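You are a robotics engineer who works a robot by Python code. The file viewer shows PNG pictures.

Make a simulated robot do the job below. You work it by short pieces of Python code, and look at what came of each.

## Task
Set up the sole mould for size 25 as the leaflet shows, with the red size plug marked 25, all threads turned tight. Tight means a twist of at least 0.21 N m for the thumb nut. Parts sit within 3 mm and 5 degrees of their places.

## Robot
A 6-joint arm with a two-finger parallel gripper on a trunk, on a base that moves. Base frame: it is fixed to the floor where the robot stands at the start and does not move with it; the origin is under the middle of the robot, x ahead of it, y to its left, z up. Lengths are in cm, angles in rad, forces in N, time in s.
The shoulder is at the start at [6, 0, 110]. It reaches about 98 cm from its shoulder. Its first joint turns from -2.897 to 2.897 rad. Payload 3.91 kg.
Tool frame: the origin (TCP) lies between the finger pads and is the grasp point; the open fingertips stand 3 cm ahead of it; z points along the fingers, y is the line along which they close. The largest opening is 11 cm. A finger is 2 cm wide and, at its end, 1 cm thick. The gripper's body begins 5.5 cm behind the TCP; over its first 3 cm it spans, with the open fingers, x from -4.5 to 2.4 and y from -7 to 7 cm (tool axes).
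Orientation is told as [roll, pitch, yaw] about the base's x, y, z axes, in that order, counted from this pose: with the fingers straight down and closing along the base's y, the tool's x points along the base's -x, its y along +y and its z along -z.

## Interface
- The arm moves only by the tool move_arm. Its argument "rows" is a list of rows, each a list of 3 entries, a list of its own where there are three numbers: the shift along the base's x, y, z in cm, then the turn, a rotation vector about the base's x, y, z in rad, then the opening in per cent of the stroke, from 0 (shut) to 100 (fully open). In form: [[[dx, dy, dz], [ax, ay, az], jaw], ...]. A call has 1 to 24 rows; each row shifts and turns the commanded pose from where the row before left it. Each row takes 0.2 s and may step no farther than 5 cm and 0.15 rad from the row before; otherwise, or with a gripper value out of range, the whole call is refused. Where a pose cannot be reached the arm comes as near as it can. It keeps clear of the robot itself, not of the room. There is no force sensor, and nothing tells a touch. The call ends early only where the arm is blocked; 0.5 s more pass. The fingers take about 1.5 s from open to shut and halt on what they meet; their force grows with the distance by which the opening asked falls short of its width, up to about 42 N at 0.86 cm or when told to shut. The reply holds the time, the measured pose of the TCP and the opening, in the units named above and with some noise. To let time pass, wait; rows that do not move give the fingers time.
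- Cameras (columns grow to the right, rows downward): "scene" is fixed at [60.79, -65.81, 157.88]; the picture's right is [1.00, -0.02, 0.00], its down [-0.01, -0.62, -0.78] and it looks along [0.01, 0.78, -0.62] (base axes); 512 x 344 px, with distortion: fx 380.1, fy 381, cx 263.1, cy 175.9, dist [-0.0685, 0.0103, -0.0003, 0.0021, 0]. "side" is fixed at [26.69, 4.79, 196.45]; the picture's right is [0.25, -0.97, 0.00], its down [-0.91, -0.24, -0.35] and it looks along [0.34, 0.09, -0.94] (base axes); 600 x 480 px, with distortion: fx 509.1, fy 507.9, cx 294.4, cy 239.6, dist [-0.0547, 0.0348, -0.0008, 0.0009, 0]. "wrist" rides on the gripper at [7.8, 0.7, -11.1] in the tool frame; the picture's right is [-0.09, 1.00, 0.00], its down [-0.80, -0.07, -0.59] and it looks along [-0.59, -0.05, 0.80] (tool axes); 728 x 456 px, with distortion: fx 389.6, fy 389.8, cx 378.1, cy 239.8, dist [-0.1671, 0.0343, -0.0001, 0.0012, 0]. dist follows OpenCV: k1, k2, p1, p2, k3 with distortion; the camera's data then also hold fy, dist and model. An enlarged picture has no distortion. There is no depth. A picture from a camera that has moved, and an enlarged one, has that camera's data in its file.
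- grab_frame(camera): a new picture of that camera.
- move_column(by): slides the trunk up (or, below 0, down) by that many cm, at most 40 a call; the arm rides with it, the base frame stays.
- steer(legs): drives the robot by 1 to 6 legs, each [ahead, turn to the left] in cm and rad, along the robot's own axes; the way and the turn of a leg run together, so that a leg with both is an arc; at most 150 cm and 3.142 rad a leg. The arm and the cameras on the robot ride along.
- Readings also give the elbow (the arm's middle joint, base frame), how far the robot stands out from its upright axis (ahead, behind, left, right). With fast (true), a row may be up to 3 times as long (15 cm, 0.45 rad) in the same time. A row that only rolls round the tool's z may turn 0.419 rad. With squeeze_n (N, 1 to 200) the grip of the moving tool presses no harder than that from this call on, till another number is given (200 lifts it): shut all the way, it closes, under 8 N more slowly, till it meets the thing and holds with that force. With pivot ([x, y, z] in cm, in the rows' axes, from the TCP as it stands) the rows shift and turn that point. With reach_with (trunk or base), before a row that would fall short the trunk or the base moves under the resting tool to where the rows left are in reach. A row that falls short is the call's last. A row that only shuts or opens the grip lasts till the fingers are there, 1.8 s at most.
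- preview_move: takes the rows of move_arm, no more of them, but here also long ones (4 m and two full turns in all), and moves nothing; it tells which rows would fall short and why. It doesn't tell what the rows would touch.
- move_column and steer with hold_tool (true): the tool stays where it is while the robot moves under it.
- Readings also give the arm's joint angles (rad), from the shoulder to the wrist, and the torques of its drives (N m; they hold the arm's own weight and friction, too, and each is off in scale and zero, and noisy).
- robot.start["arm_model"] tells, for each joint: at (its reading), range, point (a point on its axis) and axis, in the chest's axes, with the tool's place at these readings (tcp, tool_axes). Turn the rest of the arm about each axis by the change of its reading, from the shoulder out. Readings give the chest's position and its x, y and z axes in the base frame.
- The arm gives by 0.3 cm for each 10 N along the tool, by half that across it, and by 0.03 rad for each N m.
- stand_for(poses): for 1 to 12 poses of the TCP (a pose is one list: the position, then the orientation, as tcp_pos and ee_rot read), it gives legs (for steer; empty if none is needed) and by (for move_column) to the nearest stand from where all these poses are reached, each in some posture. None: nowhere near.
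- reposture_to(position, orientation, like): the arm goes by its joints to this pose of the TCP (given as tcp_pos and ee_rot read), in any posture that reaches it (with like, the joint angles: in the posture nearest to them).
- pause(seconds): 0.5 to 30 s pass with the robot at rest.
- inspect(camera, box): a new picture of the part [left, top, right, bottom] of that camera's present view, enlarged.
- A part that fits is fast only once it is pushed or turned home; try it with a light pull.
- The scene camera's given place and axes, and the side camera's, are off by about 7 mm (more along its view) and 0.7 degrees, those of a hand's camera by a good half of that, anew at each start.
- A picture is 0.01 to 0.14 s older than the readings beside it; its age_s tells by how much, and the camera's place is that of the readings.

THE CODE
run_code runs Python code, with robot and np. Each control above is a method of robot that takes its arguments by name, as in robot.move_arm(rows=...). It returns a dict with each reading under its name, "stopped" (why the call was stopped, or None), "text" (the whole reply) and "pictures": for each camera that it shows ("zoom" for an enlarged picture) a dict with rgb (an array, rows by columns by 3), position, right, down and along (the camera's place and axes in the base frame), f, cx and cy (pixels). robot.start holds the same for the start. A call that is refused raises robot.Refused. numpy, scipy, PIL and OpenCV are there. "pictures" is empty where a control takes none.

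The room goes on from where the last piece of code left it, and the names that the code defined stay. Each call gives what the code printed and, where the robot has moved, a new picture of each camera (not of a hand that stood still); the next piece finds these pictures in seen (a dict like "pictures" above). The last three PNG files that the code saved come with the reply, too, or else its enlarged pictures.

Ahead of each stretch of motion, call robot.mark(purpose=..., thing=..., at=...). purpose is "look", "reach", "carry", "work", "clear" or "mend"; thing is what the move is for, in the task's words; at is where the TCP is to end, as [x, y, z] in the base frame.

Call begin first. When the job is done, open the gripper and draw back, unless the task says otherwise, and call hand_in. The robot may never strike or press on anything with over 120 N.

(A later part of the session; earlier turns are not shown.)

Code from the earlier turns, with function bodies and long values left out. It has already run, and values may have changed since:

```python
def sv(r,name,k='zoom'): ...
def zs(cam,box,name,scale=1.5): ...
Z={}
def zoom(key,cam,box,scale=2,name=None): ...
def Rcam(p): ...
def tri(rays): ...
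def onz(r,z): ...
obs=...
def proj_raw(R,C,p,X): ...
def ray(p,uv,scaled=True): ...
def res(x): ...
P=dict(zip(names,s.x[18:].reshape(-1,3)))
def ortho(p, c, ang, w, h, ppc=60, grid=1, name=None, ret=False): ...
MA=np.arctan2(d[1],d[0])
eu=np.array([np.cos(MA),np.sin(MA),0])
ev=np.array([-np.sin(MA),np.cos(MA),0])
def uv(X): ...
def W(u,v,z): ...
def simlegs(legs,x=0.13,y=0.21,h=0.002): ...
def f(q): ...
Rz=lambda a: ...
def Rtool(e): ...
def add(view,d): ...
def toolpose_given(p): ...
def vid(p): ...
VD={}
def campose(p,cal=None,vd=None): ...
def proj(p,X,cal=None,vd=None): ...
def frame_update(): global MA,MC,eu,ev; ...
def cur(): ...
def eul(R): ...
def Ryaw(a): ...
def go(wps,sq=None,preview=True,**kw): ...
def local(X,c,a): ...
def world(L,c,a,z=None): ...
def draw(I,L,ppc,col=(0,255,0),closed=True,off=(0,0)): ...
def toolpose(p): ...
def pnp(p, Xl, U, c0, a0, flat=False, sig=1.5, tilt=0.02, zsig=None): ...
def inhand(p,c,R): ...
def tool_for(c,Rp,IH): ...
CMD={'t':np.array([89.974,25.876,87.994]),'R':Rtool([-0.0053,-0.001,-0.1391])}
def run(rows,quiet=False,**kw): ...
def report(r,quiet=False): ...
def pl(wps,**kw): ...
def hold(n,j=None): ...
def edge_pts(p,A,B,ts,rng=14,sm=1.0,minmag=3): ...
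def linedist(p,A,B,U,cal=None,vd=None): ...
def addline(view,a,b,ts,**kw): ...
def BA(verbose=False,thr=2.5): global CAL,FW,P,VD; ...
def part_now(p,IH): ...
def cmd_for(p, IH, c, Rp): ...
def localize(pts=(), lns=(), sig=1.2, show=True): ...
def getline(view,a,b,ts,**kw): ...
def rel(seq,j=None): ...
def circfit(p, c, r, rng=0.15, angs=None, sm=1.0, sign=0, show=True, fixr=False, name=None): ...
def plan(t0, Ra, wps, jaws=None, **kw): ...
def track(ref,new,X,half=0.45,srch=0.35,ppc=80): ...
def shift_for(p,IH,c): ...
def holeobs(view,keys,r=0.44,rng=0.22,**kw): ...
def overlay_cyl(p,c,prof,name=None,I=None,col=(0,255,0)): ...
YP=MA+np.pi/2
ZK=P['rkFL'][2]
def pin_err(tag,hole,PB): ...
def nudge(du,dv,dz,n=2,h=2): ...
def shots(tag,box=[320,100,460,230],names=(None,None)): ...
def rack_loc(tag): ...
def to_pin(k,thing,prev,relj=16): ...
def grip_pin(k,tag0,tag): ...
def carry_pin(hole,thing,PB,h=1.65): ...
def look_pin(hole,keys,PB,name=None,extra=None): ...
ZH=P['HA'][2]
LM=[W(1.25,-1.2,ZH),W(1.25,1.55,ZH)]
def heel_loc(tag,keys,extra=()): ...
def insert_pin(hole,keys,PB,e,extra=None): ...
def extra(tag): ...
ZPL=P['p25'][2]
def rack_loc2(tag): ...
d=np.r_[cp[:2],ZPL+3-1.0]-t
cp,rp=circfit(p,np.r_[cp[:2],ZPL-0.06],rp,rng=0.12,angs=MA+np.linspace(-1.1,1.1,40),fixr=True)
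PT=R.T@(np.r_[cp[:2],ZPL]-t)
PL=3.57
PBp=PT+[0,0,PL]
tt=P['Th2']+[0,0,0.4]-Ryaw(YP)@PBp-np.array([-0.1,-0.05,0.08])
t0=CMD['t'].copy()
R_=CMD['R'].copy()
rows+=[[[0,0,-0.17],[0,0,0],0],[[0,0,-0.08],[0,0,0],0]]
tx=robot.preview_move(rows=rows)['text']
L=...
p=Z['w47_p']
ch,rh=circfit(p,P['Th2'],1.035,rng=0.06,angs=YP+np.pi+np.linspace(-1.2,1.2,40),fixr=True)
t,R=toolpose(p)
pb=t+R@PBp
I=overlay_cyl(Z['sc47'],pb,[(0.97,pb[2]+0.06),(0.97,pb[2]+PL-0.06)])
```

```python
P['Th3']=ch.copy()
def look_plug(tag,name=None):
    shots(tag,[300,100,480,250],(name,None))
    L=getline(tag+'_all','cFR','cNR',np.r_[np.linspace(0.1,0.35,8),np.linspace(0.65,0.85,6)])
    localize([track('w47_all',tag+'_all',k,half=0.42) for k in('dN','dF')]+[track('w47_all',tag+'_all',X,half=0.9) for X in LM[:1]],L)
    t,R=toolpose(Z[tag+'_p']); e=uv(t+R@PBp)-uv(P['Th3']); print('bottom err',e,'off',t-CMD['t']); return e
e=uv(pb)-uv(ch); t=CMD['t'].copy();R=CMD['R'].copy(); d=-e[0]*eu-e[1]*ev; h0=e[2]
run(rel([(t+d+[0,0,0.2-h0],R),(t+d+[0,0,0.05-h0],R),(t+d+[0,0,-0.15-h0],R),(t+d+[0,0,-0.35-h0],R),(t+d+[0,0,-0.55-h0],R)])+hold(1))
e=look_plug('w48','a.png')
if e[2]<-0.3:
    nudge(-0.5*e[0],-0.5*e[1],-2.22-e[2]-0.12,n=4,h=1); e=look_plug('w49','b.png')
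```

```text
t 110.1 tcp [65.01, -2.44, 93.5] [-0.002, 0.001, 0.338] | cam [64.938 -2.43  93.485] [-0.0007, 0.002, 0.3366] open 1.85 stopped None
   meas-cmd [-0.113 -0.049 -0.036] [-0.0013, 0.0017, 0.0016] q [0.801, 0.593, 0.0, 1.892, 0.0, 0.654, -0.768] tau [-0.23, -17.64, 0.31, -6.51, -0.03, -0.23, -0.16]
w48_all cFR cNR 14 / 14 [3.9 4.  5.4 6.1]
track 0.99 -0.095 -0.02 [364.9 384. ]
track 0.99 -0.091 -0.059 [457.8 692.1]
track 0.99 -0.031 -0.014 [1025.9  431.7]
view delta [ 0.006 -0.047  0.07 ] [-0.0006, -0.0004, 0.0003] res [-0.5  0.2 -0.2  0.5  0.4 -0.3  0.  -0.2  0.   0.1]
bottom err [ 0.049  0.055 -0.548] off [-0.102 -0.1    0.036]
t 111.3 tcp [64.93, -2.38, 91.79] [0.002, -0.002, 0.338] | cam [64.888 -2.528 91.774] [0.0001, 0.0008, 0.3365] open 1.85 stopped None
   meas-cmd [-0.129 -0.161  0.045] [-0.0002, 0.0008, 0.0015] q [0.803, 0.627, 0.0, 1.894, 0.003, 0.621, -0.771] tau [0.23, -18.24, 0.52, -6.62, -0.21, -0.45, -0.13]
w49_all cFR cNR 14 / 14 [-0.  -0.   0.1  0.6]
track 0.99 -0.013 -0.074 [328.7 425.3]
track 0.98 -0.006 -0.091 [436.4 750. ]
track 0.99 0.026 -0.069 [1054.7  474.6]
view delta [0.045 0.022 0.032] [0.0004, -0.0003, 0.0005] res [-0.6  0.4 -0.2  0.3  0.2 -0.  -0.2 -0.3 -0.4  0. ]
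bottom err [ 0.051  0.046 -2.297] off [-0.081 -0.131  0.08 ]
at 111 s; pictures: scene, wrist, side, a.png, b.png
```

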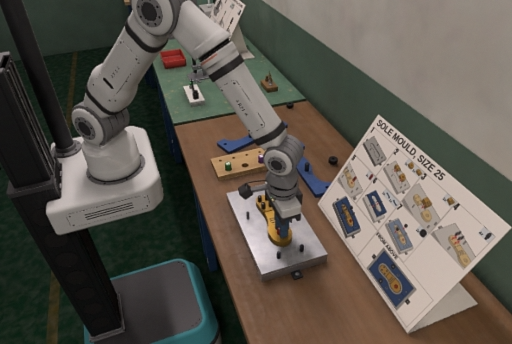

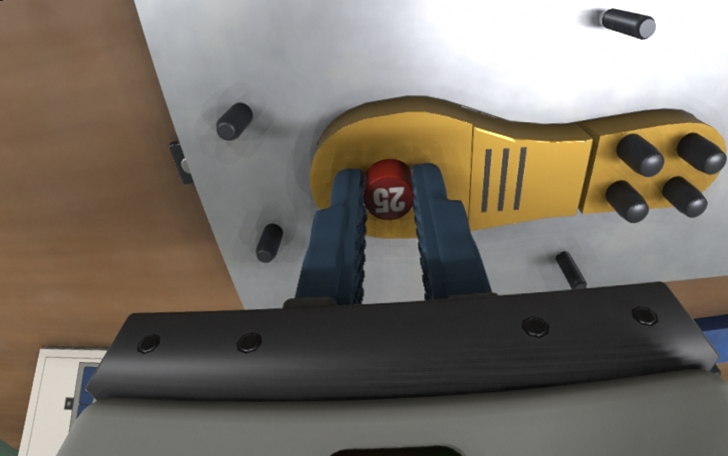

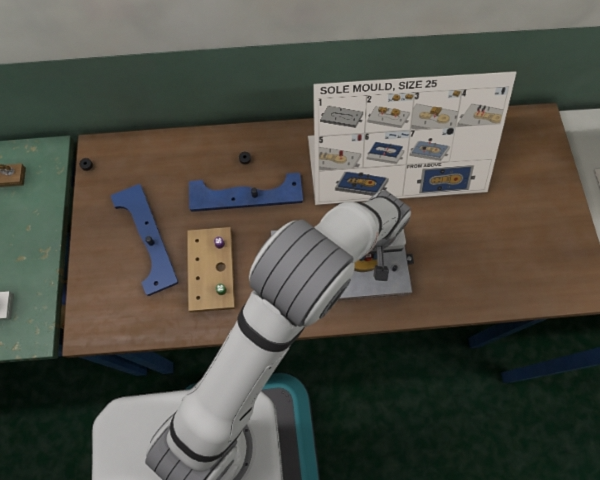

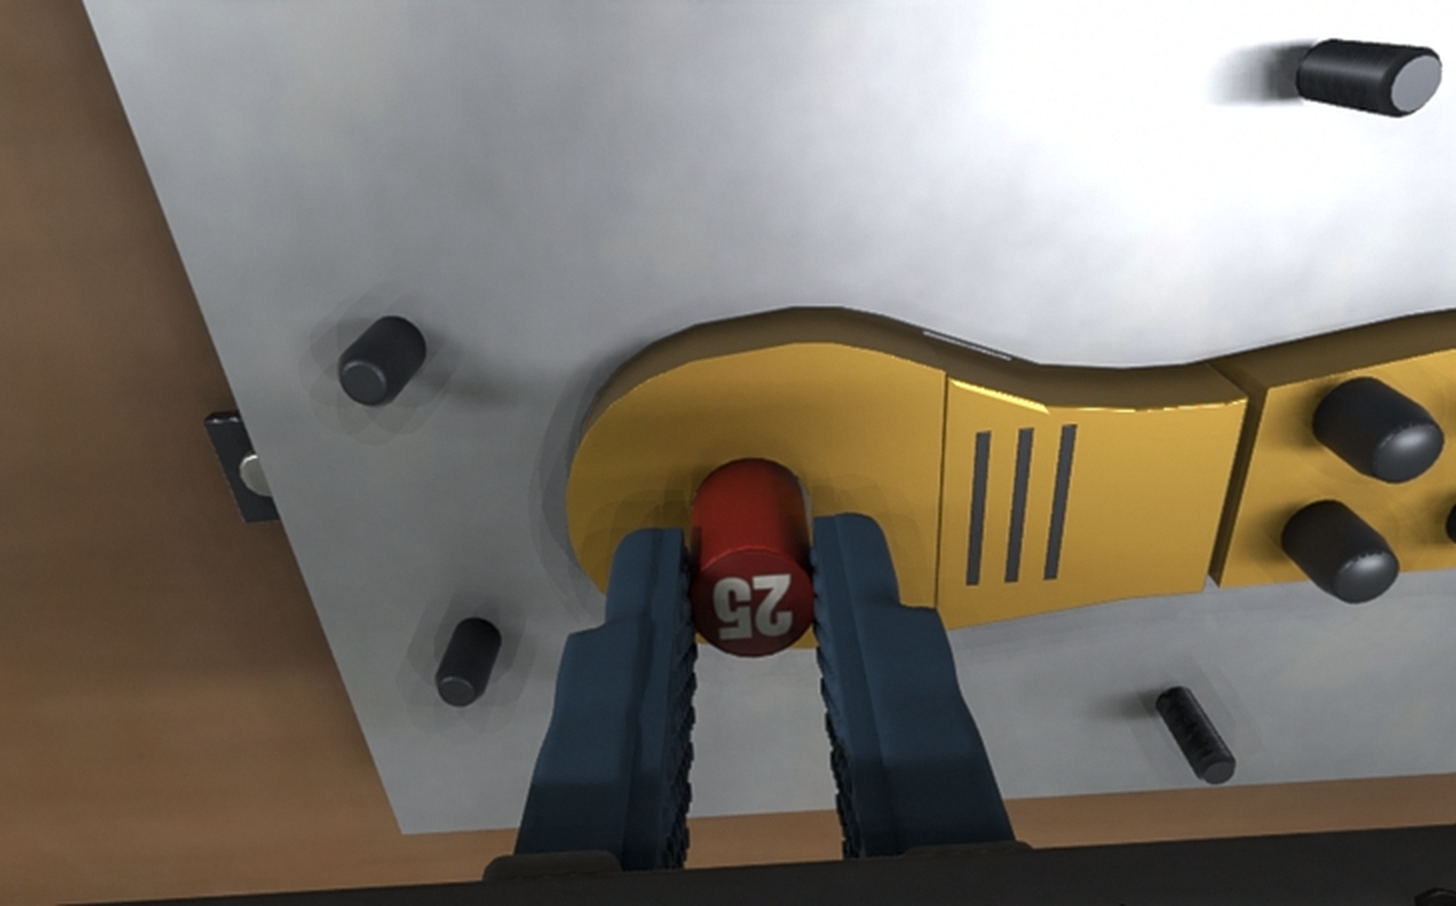

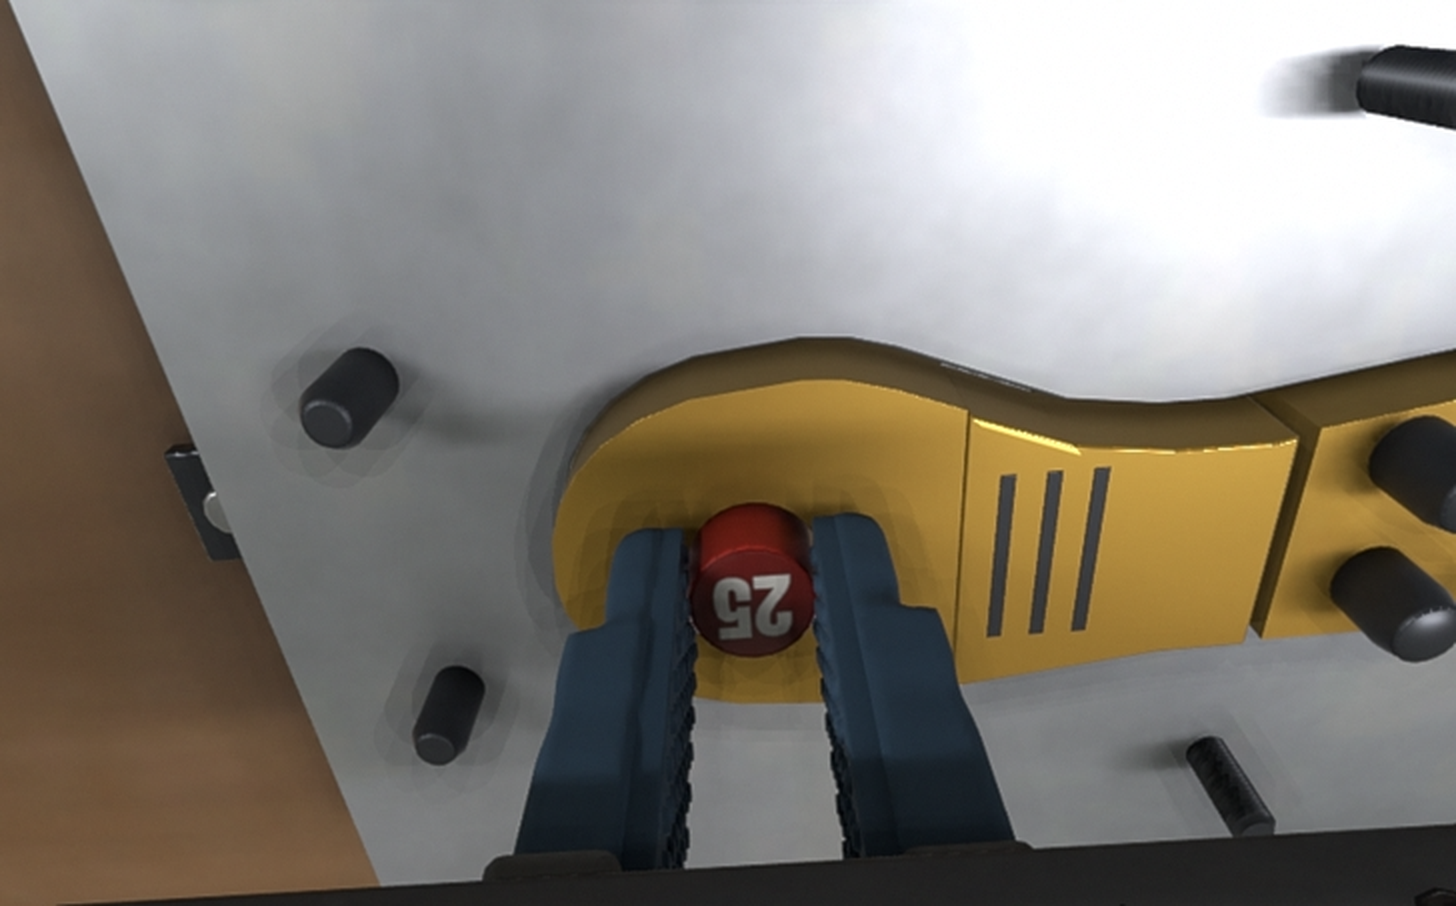

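```python
robot.mark(purpose='clear',thing='red size plug 25',at=(CMD['t']+[0,0,3]).tolist())
run([[[0,0,0],[0,0,0],28]],quiet=True)
ZB=P['B_h1'][2]; print(ZB,P['B_k'],uv(P['B_k']))
g=P['B_k'].copy(); g[2]=ZB+3+1.3; g-=np.array([0,0,0.1])
t0=CMD['t'].copy(); R_=CMD['R'].copy()
rows=plan(t0,R_,[(t0+[0,0,4.3],R_),(W(-15,9,96.3),R_),(g+[0,0,5.5],R_),(g,R_)],v=4.0,blend=3.5,ramp=2.2)
tx=robot.preview_move(rows=rows)['text']; print(len(rows),tx)
robot.mark(purpose='reach',thing='near ring half',at=[float(g[0]),float(g[1]),ZB+3.5])
run(rows+hold(2))
zoom('w50_all','wrist',[60,60,728,330],2,'a.png');zoom('w50_p','wrist',[300,120,480,260],2,'b.png'); zoom('sc50','scene',[240,185,315,265],2.5,'c.png');
```

```text
85.29721856485999 [74.474 26.401 87.983] [-18.237  18.512  87.983]
13 every row is in reach
t 115.0 tcp [74.4, 26.29, 89.51] [0.002, 0.0, 0.338] | cam [74.383 26.198 89.533] [0.0007, 0.0009, 0.3379] open 3.06 stopped None
   meas-cmd [-0.091 -0.203  0.036] [0.0003, 0.001, 0.0029] q [0.241, 0.756, 0.0, 1.709, 0.002, 0.675, -0.209] tau [-0.21, -20.72, 0.02, -5.8, -0.04, -0.08, -0.07]
at 115 s; pictures: scene, wrist, side, a.png, b.png, c.png
```

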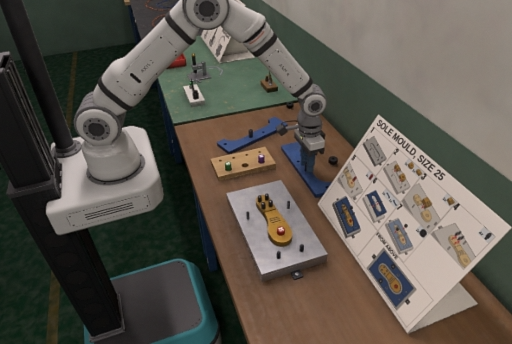

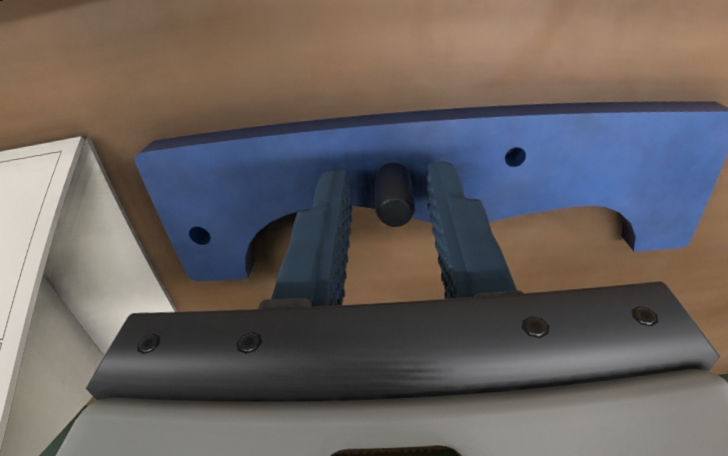

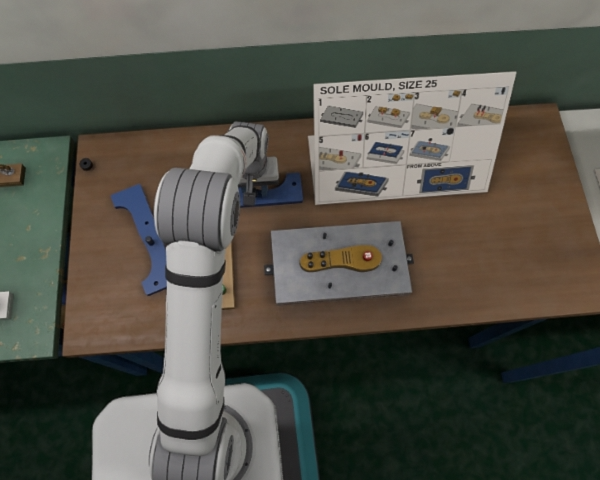

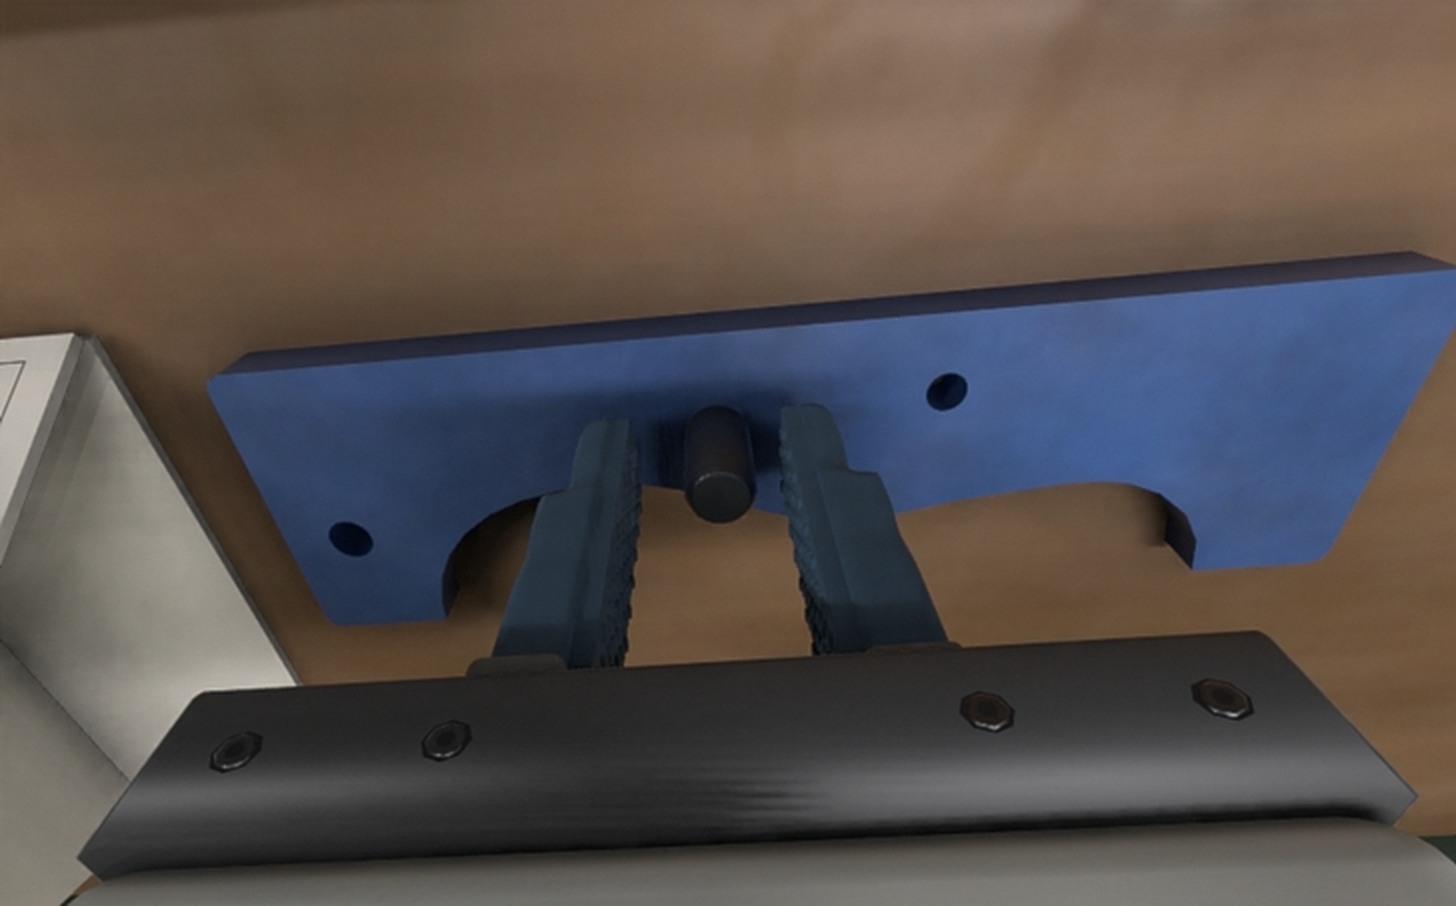

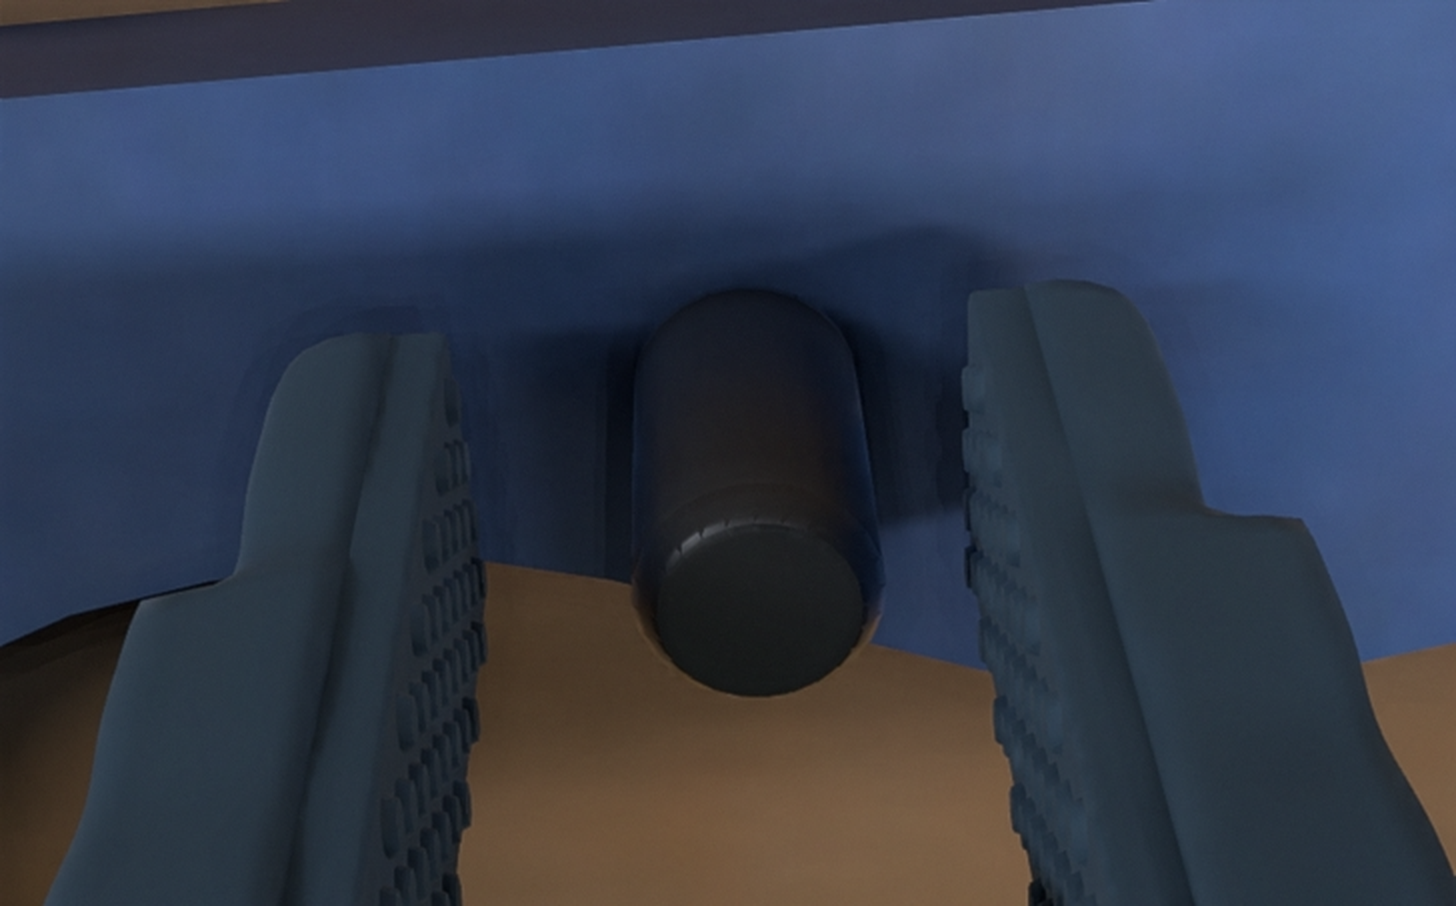

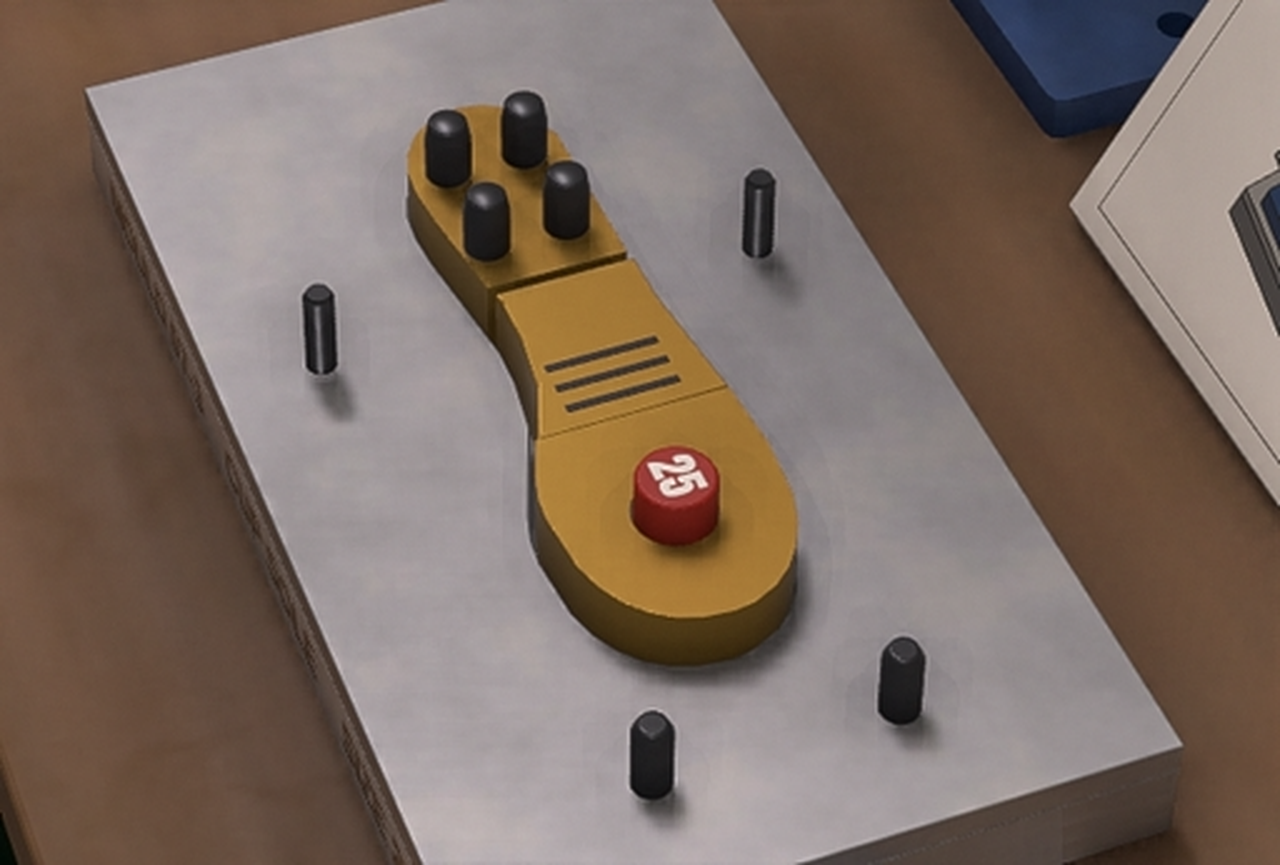

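```python
zoom('w50_h1','wrist',[150,190,270,290],2,'a.png'); zoom('w50_h2','wrist',[470,110,660,265],2,'b.png')
c1,r1=circfit(Z['w50_h1'],P['B_h1'],0.55,rng=0.3); c2,r2=circfit(Z['w50_h2'],P['B_h2'],0.45,rng=0.3)
ck,rk=circfit(Z['w50_p'],onz(ray(Z['w50_p'],(760,609)),P['B_k'][2]),0.58,rng=0.06,angs=YP+np.linspace(-2,2,40))
print(np.linalg.norm(c1-c2),np.linalg.norm((P['dN']-P['sN'])[:2]),np.linalg.norm((P['dF']-P['sF'])[:2]))
add('w50_h1',{'B_h1':tuple(proj(Z['w50_h1'],c1)[0])}); add('w50_h2',{'B_h2':tuple(proj(Z['w50_h2'],c2)[0])}); add('w50_p',{'B_k':tuple(proj(Z['w50_p'],ck)[0])})
obs['B_k'].pop('scene_p2')
for k in('w50_h1','w50_h2','w50_p'): Z[k]['sig']=2
obs['B_k']['w1_fl']=(909,754); Z['w1_fl']['sig']=3
add('w47_all',{'dN':(378,377),'dF':(466,671),'sN':(1370,93),'sF':(1195,747),'cFR':(411,813)})
addline('w47_all','cFR','cNR',np.r_[np.linspace(0.03,0.35,8),np.linspace(0.65,0.85,6)]); addline('w47_all','cFL','cFR',np.linspace(0.25,0.5,12))
old={k:P[k].copy() for k in P}
BA()
print(np.linalg.norm(P['B_h1']-P['B_h2']),np.linalg.norm(P['A_h1']-P['A_h2']),np.linalg.norm((P['dN']-P['sN'])[:2]),np.linalg.norm((P['dF']-P['sF'])[:2]))
print('shift',P['HA']-old['HA'],P['sN']-old['sN'],P['dN']-old['dN'])
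t,R=toolpose(Z['w50_p']); print(R.T@(P['B_k']-t),t-CMD['t'],P['B_h1'][2],P['m3b'][2])
```

```text
circle [79.786 18.15  85.297] uv [-8.698 20.816] r 0.555 inl 72 / 72
circle [72.209 31.143 85.299] uv [-23.46   17.931] r 0.454 inl 72 / 72
circle [74.573 26.473 87.983] uv [-18.272  18.629] r 0.606 inl 27 / 40
15.041263974320254 15.059503670667198 15.044001214572933
w47_all cFR cNR 14 / 14 [-0.1 -0.1 -0.5 -0.1]
w47_all cFL cFR 11 / 12 [-0.1 -0.7 -0.4 -0.2]
cost 92.7 n 554 p 235 fw 0.972
wrist cal [-0.4278 -0.1099  0.6039  0.0008 -0.0007  0.0024] sd [0.0206 0.0247 0.0354 0.0011 0.0009 0.0009] sd pt0 [0.0293 0.0296 0.048 ]
  view [ 36.15   3.32 124.51] [-0.0281  0.109   0.0103 -0.      0.0008 -0.0004]
  view [ 45.43  33.04 124.46] [-0.0287  0.0191  0.0222 -0.0016  0.0005  0.0011]
  view [ 52.23  34.02 100.75] [ 0.0144 -0.0359  0.0456  0.0004 -0.0003  0.0002]
  view [ 57.2  -4.4 105.6] [-0.0079  0.0101  0.0164  0.0003 -0.0002 -0.0005]
  view [ 60.68  12.28 103.96] [-0.0067 -0.0893 -0.0201 -0.     -0.0005  0.0003]
  view [ 63.23   1.02 103.28] [ 0.0106 -0.0236 -0.0043  0.0007 -0.001   0.0007]
  view [ 66.37  -9.94 102.55] [ 0.095   0.044   0.0261  0.0005 -0.0002  0.0005]
  view [ 66.81  24.25 100.69] [-0.0435 -0.0356 -0.0142 -0.0001  0.0005 -0.0004]
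  view [ 77.36  38.4  103.78] [ 0.0057  0.0794  0.081   0.0026  0.0003 -0.0012]
  view [ 81.03  53.58 103.61] [ 0.0324  0.0053 -0.0575 -0.0003 -0.0003 -0.0005]
  view [ 82.43  26.87 103.83] [-0.0304 -0.026  -0.0065 -0.0005  0.0003  0.0004]
m1 [76.7   64.849 86.262] {'scene_p2': [-0.3, -2.8]}
m4b [72.793 62.064 84.001] {'w7_r': [0.7, 2.6]}
plate 29.96 16.926 [62.998  3.09  86.847] -1.2357388535646925 {'sF': [-3.01, 5.789, 89.316], 'sN': [-3.02, -5.793, 89.338], 'dF': [11.776, 2.995, 88.842], 'dN': [11.782, -2.969, 88.851]}
15.033732551451264 15.037506343644743 15.068944292038054 15.047668229417184
shift [0.009 0.    0.   ] [0.009 0.    0.001] [ 0.016 -0.007  0.009]
[-0.275  0.193  1.557] [-0.14  -0.243  0.017] 85.29416767442967 83.99875162782352
at 115 s; pictures: a.png, b.png
```

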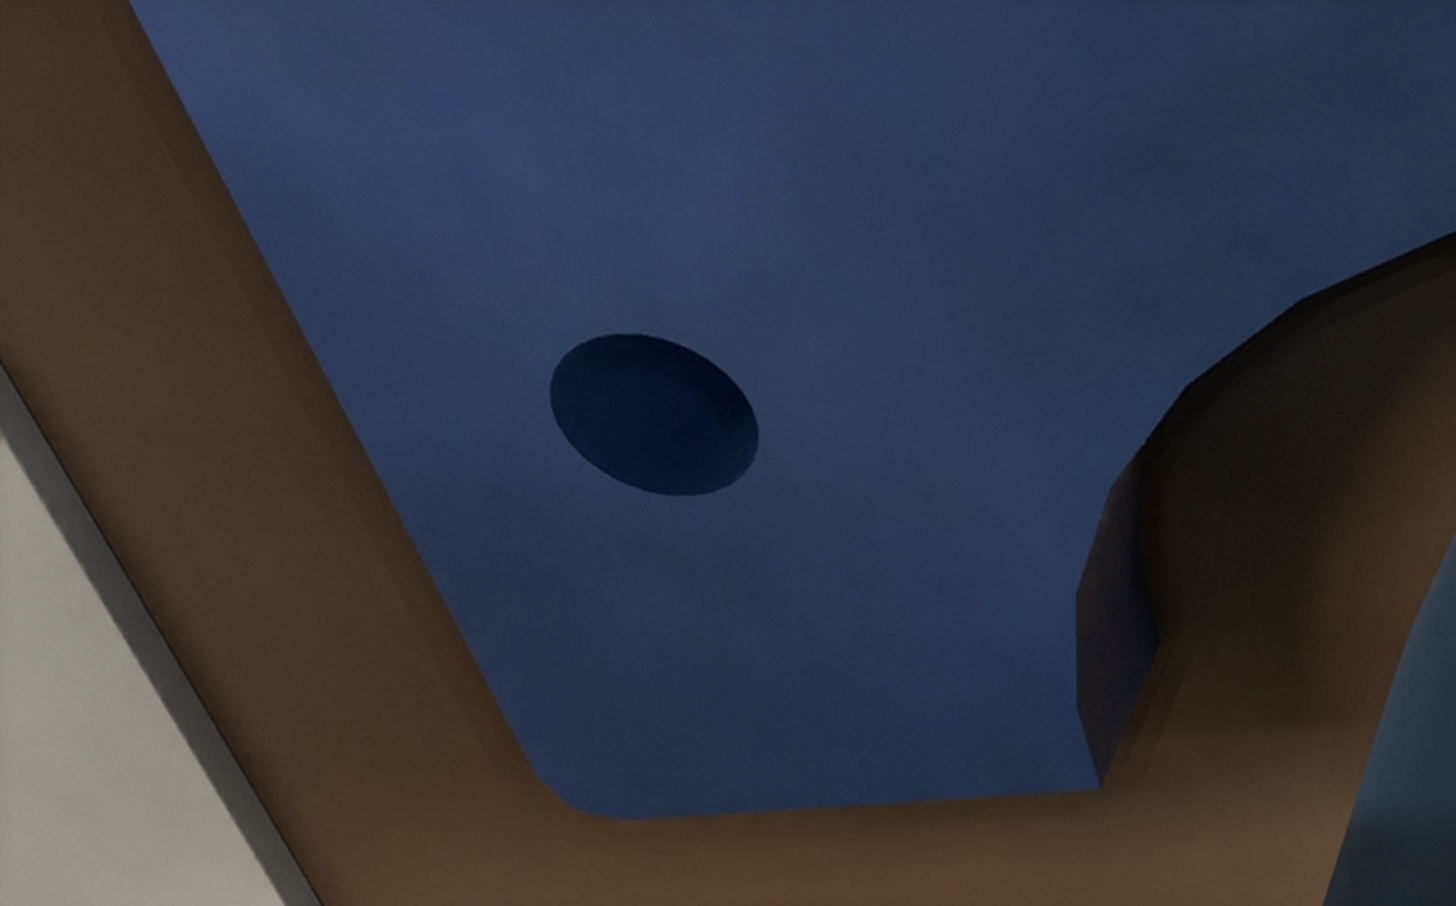

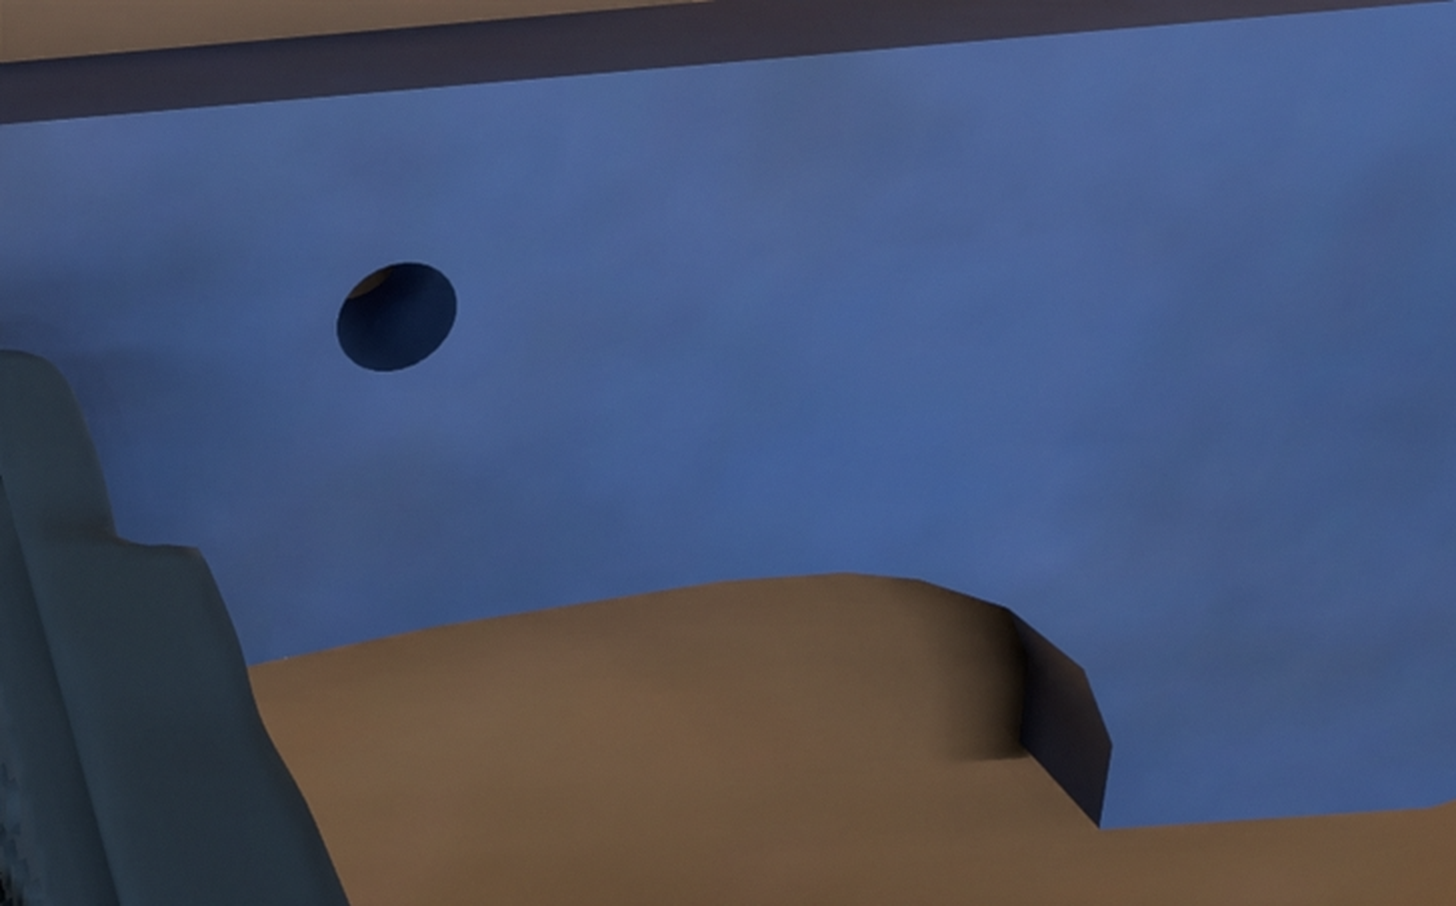

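```python
import inspect as _i
print(CMD)
for k in ['B_k','B_h1','B_h2','A_k','A_h1','A_h2','sF','sN','dF','dN','nut1','nut2']:
    print(k,np.round(P[k],3),np.round(uv(P[k]),3))
print(ZB,ZH,YP)
print([k for k in Z][-30:])
```

```text
{'t': array([74.474, 26.401, 89.497]), 'R': array([[-0.944, -0.329,  0.   ],
       [-0.329,  0.944, -0.   ],
       [-0.   , -0.   , -1.   ]])}
B_k [74.527 26.431 87.957] [-18.253  18.564  87.957]
B_h1 [79.718 18.109 85.294] [-8.686 20.73  85.294]
B_h2 [72.155 31.102 85.296] [-23.444  17.859  85.296]
A_k [56.763 46.269 87.959] [-42.828   8.31   87.959]
A_h1 [47.895 41.914 85.295] [-41.632  -1.496  85.295]
A_h2 [61.148 49.019 85.297] [-43.984  13.356  85.297]
sF [67.475  7.836 89.316] [-3.01   5.789 89.316]
sN [56.533  4.037 89.338] [-3.02  -5.793 89.338]
dF [69.699 -7.047 88.842] [11.776  2.995 88.842]
dN [64.068 -9.013 88.851] [11.782 -2.969 88.851]
nut1 [83.57  31.603 85.799] [-20.164  28.804  85.799]
nut2 [72.102 69.128 85.802] [-59.373  30.313  85.802]
85.29721856485999 88.45583790182039 0.3349791341739736
['w39_p', 'w40_all', 'w40_p', 'sc40', 'w41_all', 'w41_p', 'w42_all', 'w42_p', 'w43_all', 'w43_p', 'w44_all', 'w44_p', 'lf5', 'w45_all', 'w45_p', 'sc45', 'w46_all', 'w46_p', 'w47_all', 'w47_p', 'sc47', 'w48_all', 'w48_p', 'w49_all', 'w49_p', 'w50_all', 'w50_p', 'sc50', 'w50_h1', 'w50_h2']
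at 115 s; pictures: none, as the robot has not moved
```

```python
zoom('w50_full','wrist',[0,0,728,456],1.5,'a.png')
zoom('sc50b','scene',[130,60,400,260],2,'b.png')
zoom('sd50','side',[0,0,600,480],1.5,'c.png')
```

```text
at 115 s; pictures: a.png, b.png, c.png
```

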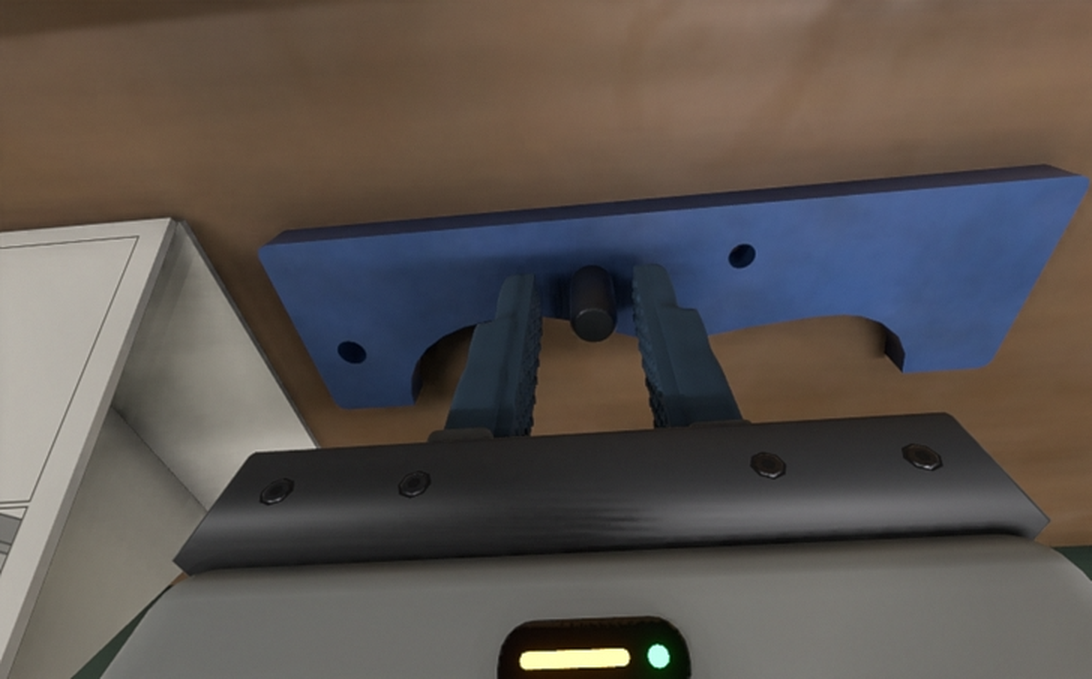

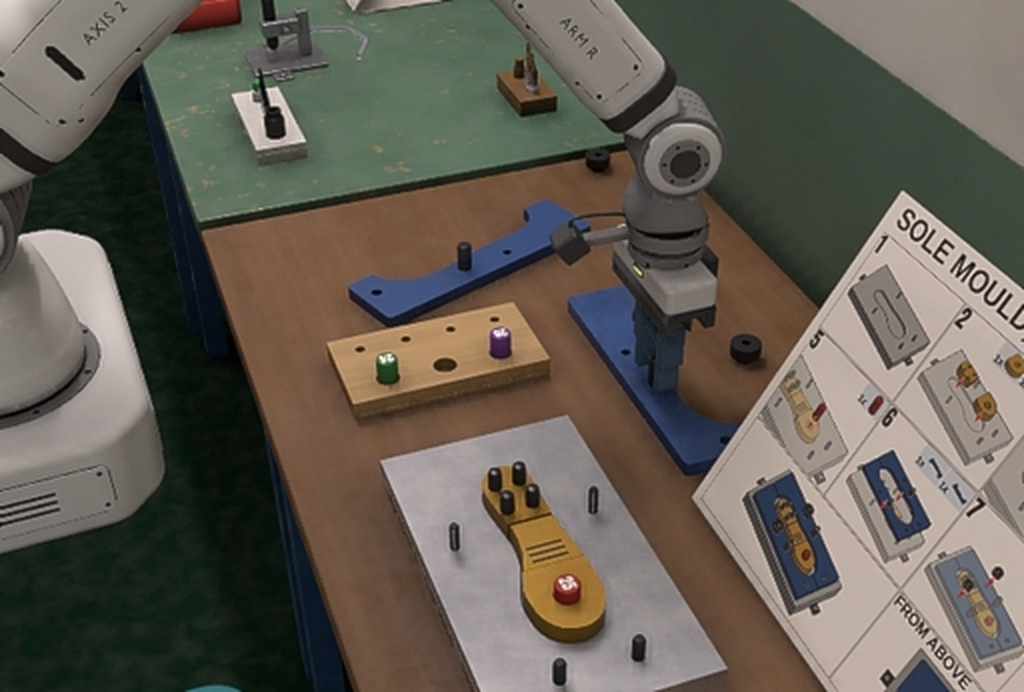

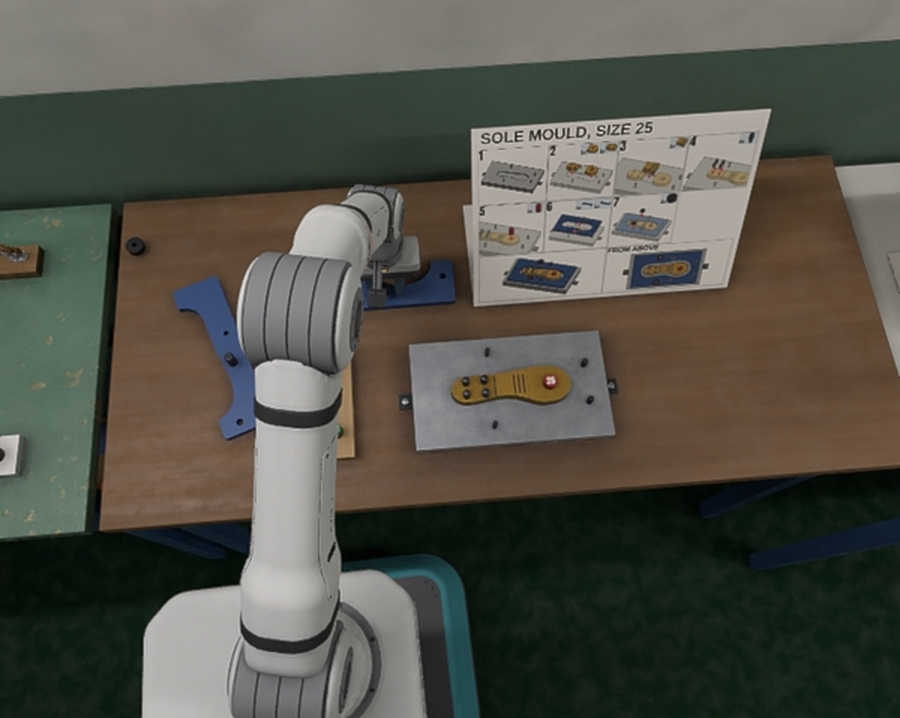

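```python
t,R=toolpose(Z['w50_p'])
d=np.r_[(P['B_k']-t)[:2],ZB+3.3-t[2]]; print(d)
t0=CMD['t'].copy();R0=CMD['R'].copy()
robot.mark(purpose='reach',thing='near ring half',at=(t+d).round(2).tolist())
run(rel([(t0+d*[0.7,0.7,0.5],R0),(t0+d,R0)])+hold(1)+[[[0,0,0],[0,0,0],0]],squeeze_n=200)
shots('w51',names=('a.png','b.png'))
zoom('w51_h1','wrist',[150,190,270,290],2);zoom('w51_h2','wrist',[470,110,660,265],2,'c.png')
zoom('w51_full','wrist',[0,0,728,456],1.5)
```

```text
[ 0.193  0.274 -0.917]
t 116.5 tcp [74.64, 26.61, 88.6] [0.001, 0.0, 0.338] | cam [74.6   26.559 88.501] [0.0009, 0.0014, 0.0022] open 1.44 stopped None
   meas-cmd [-0.068 -0.116 -0.079] [0.0009, 0.0014, 0.0022] q [0.234, 0.777, 0.0, 1.7, 0.002, 0.665, -0.202] tau [-0.22, -20.31, 0.02, -6.26, 0.05, -0.06, -0.12]
at 117 s; pictures: scene, wrist, side, a.png, b.png, c.png
```

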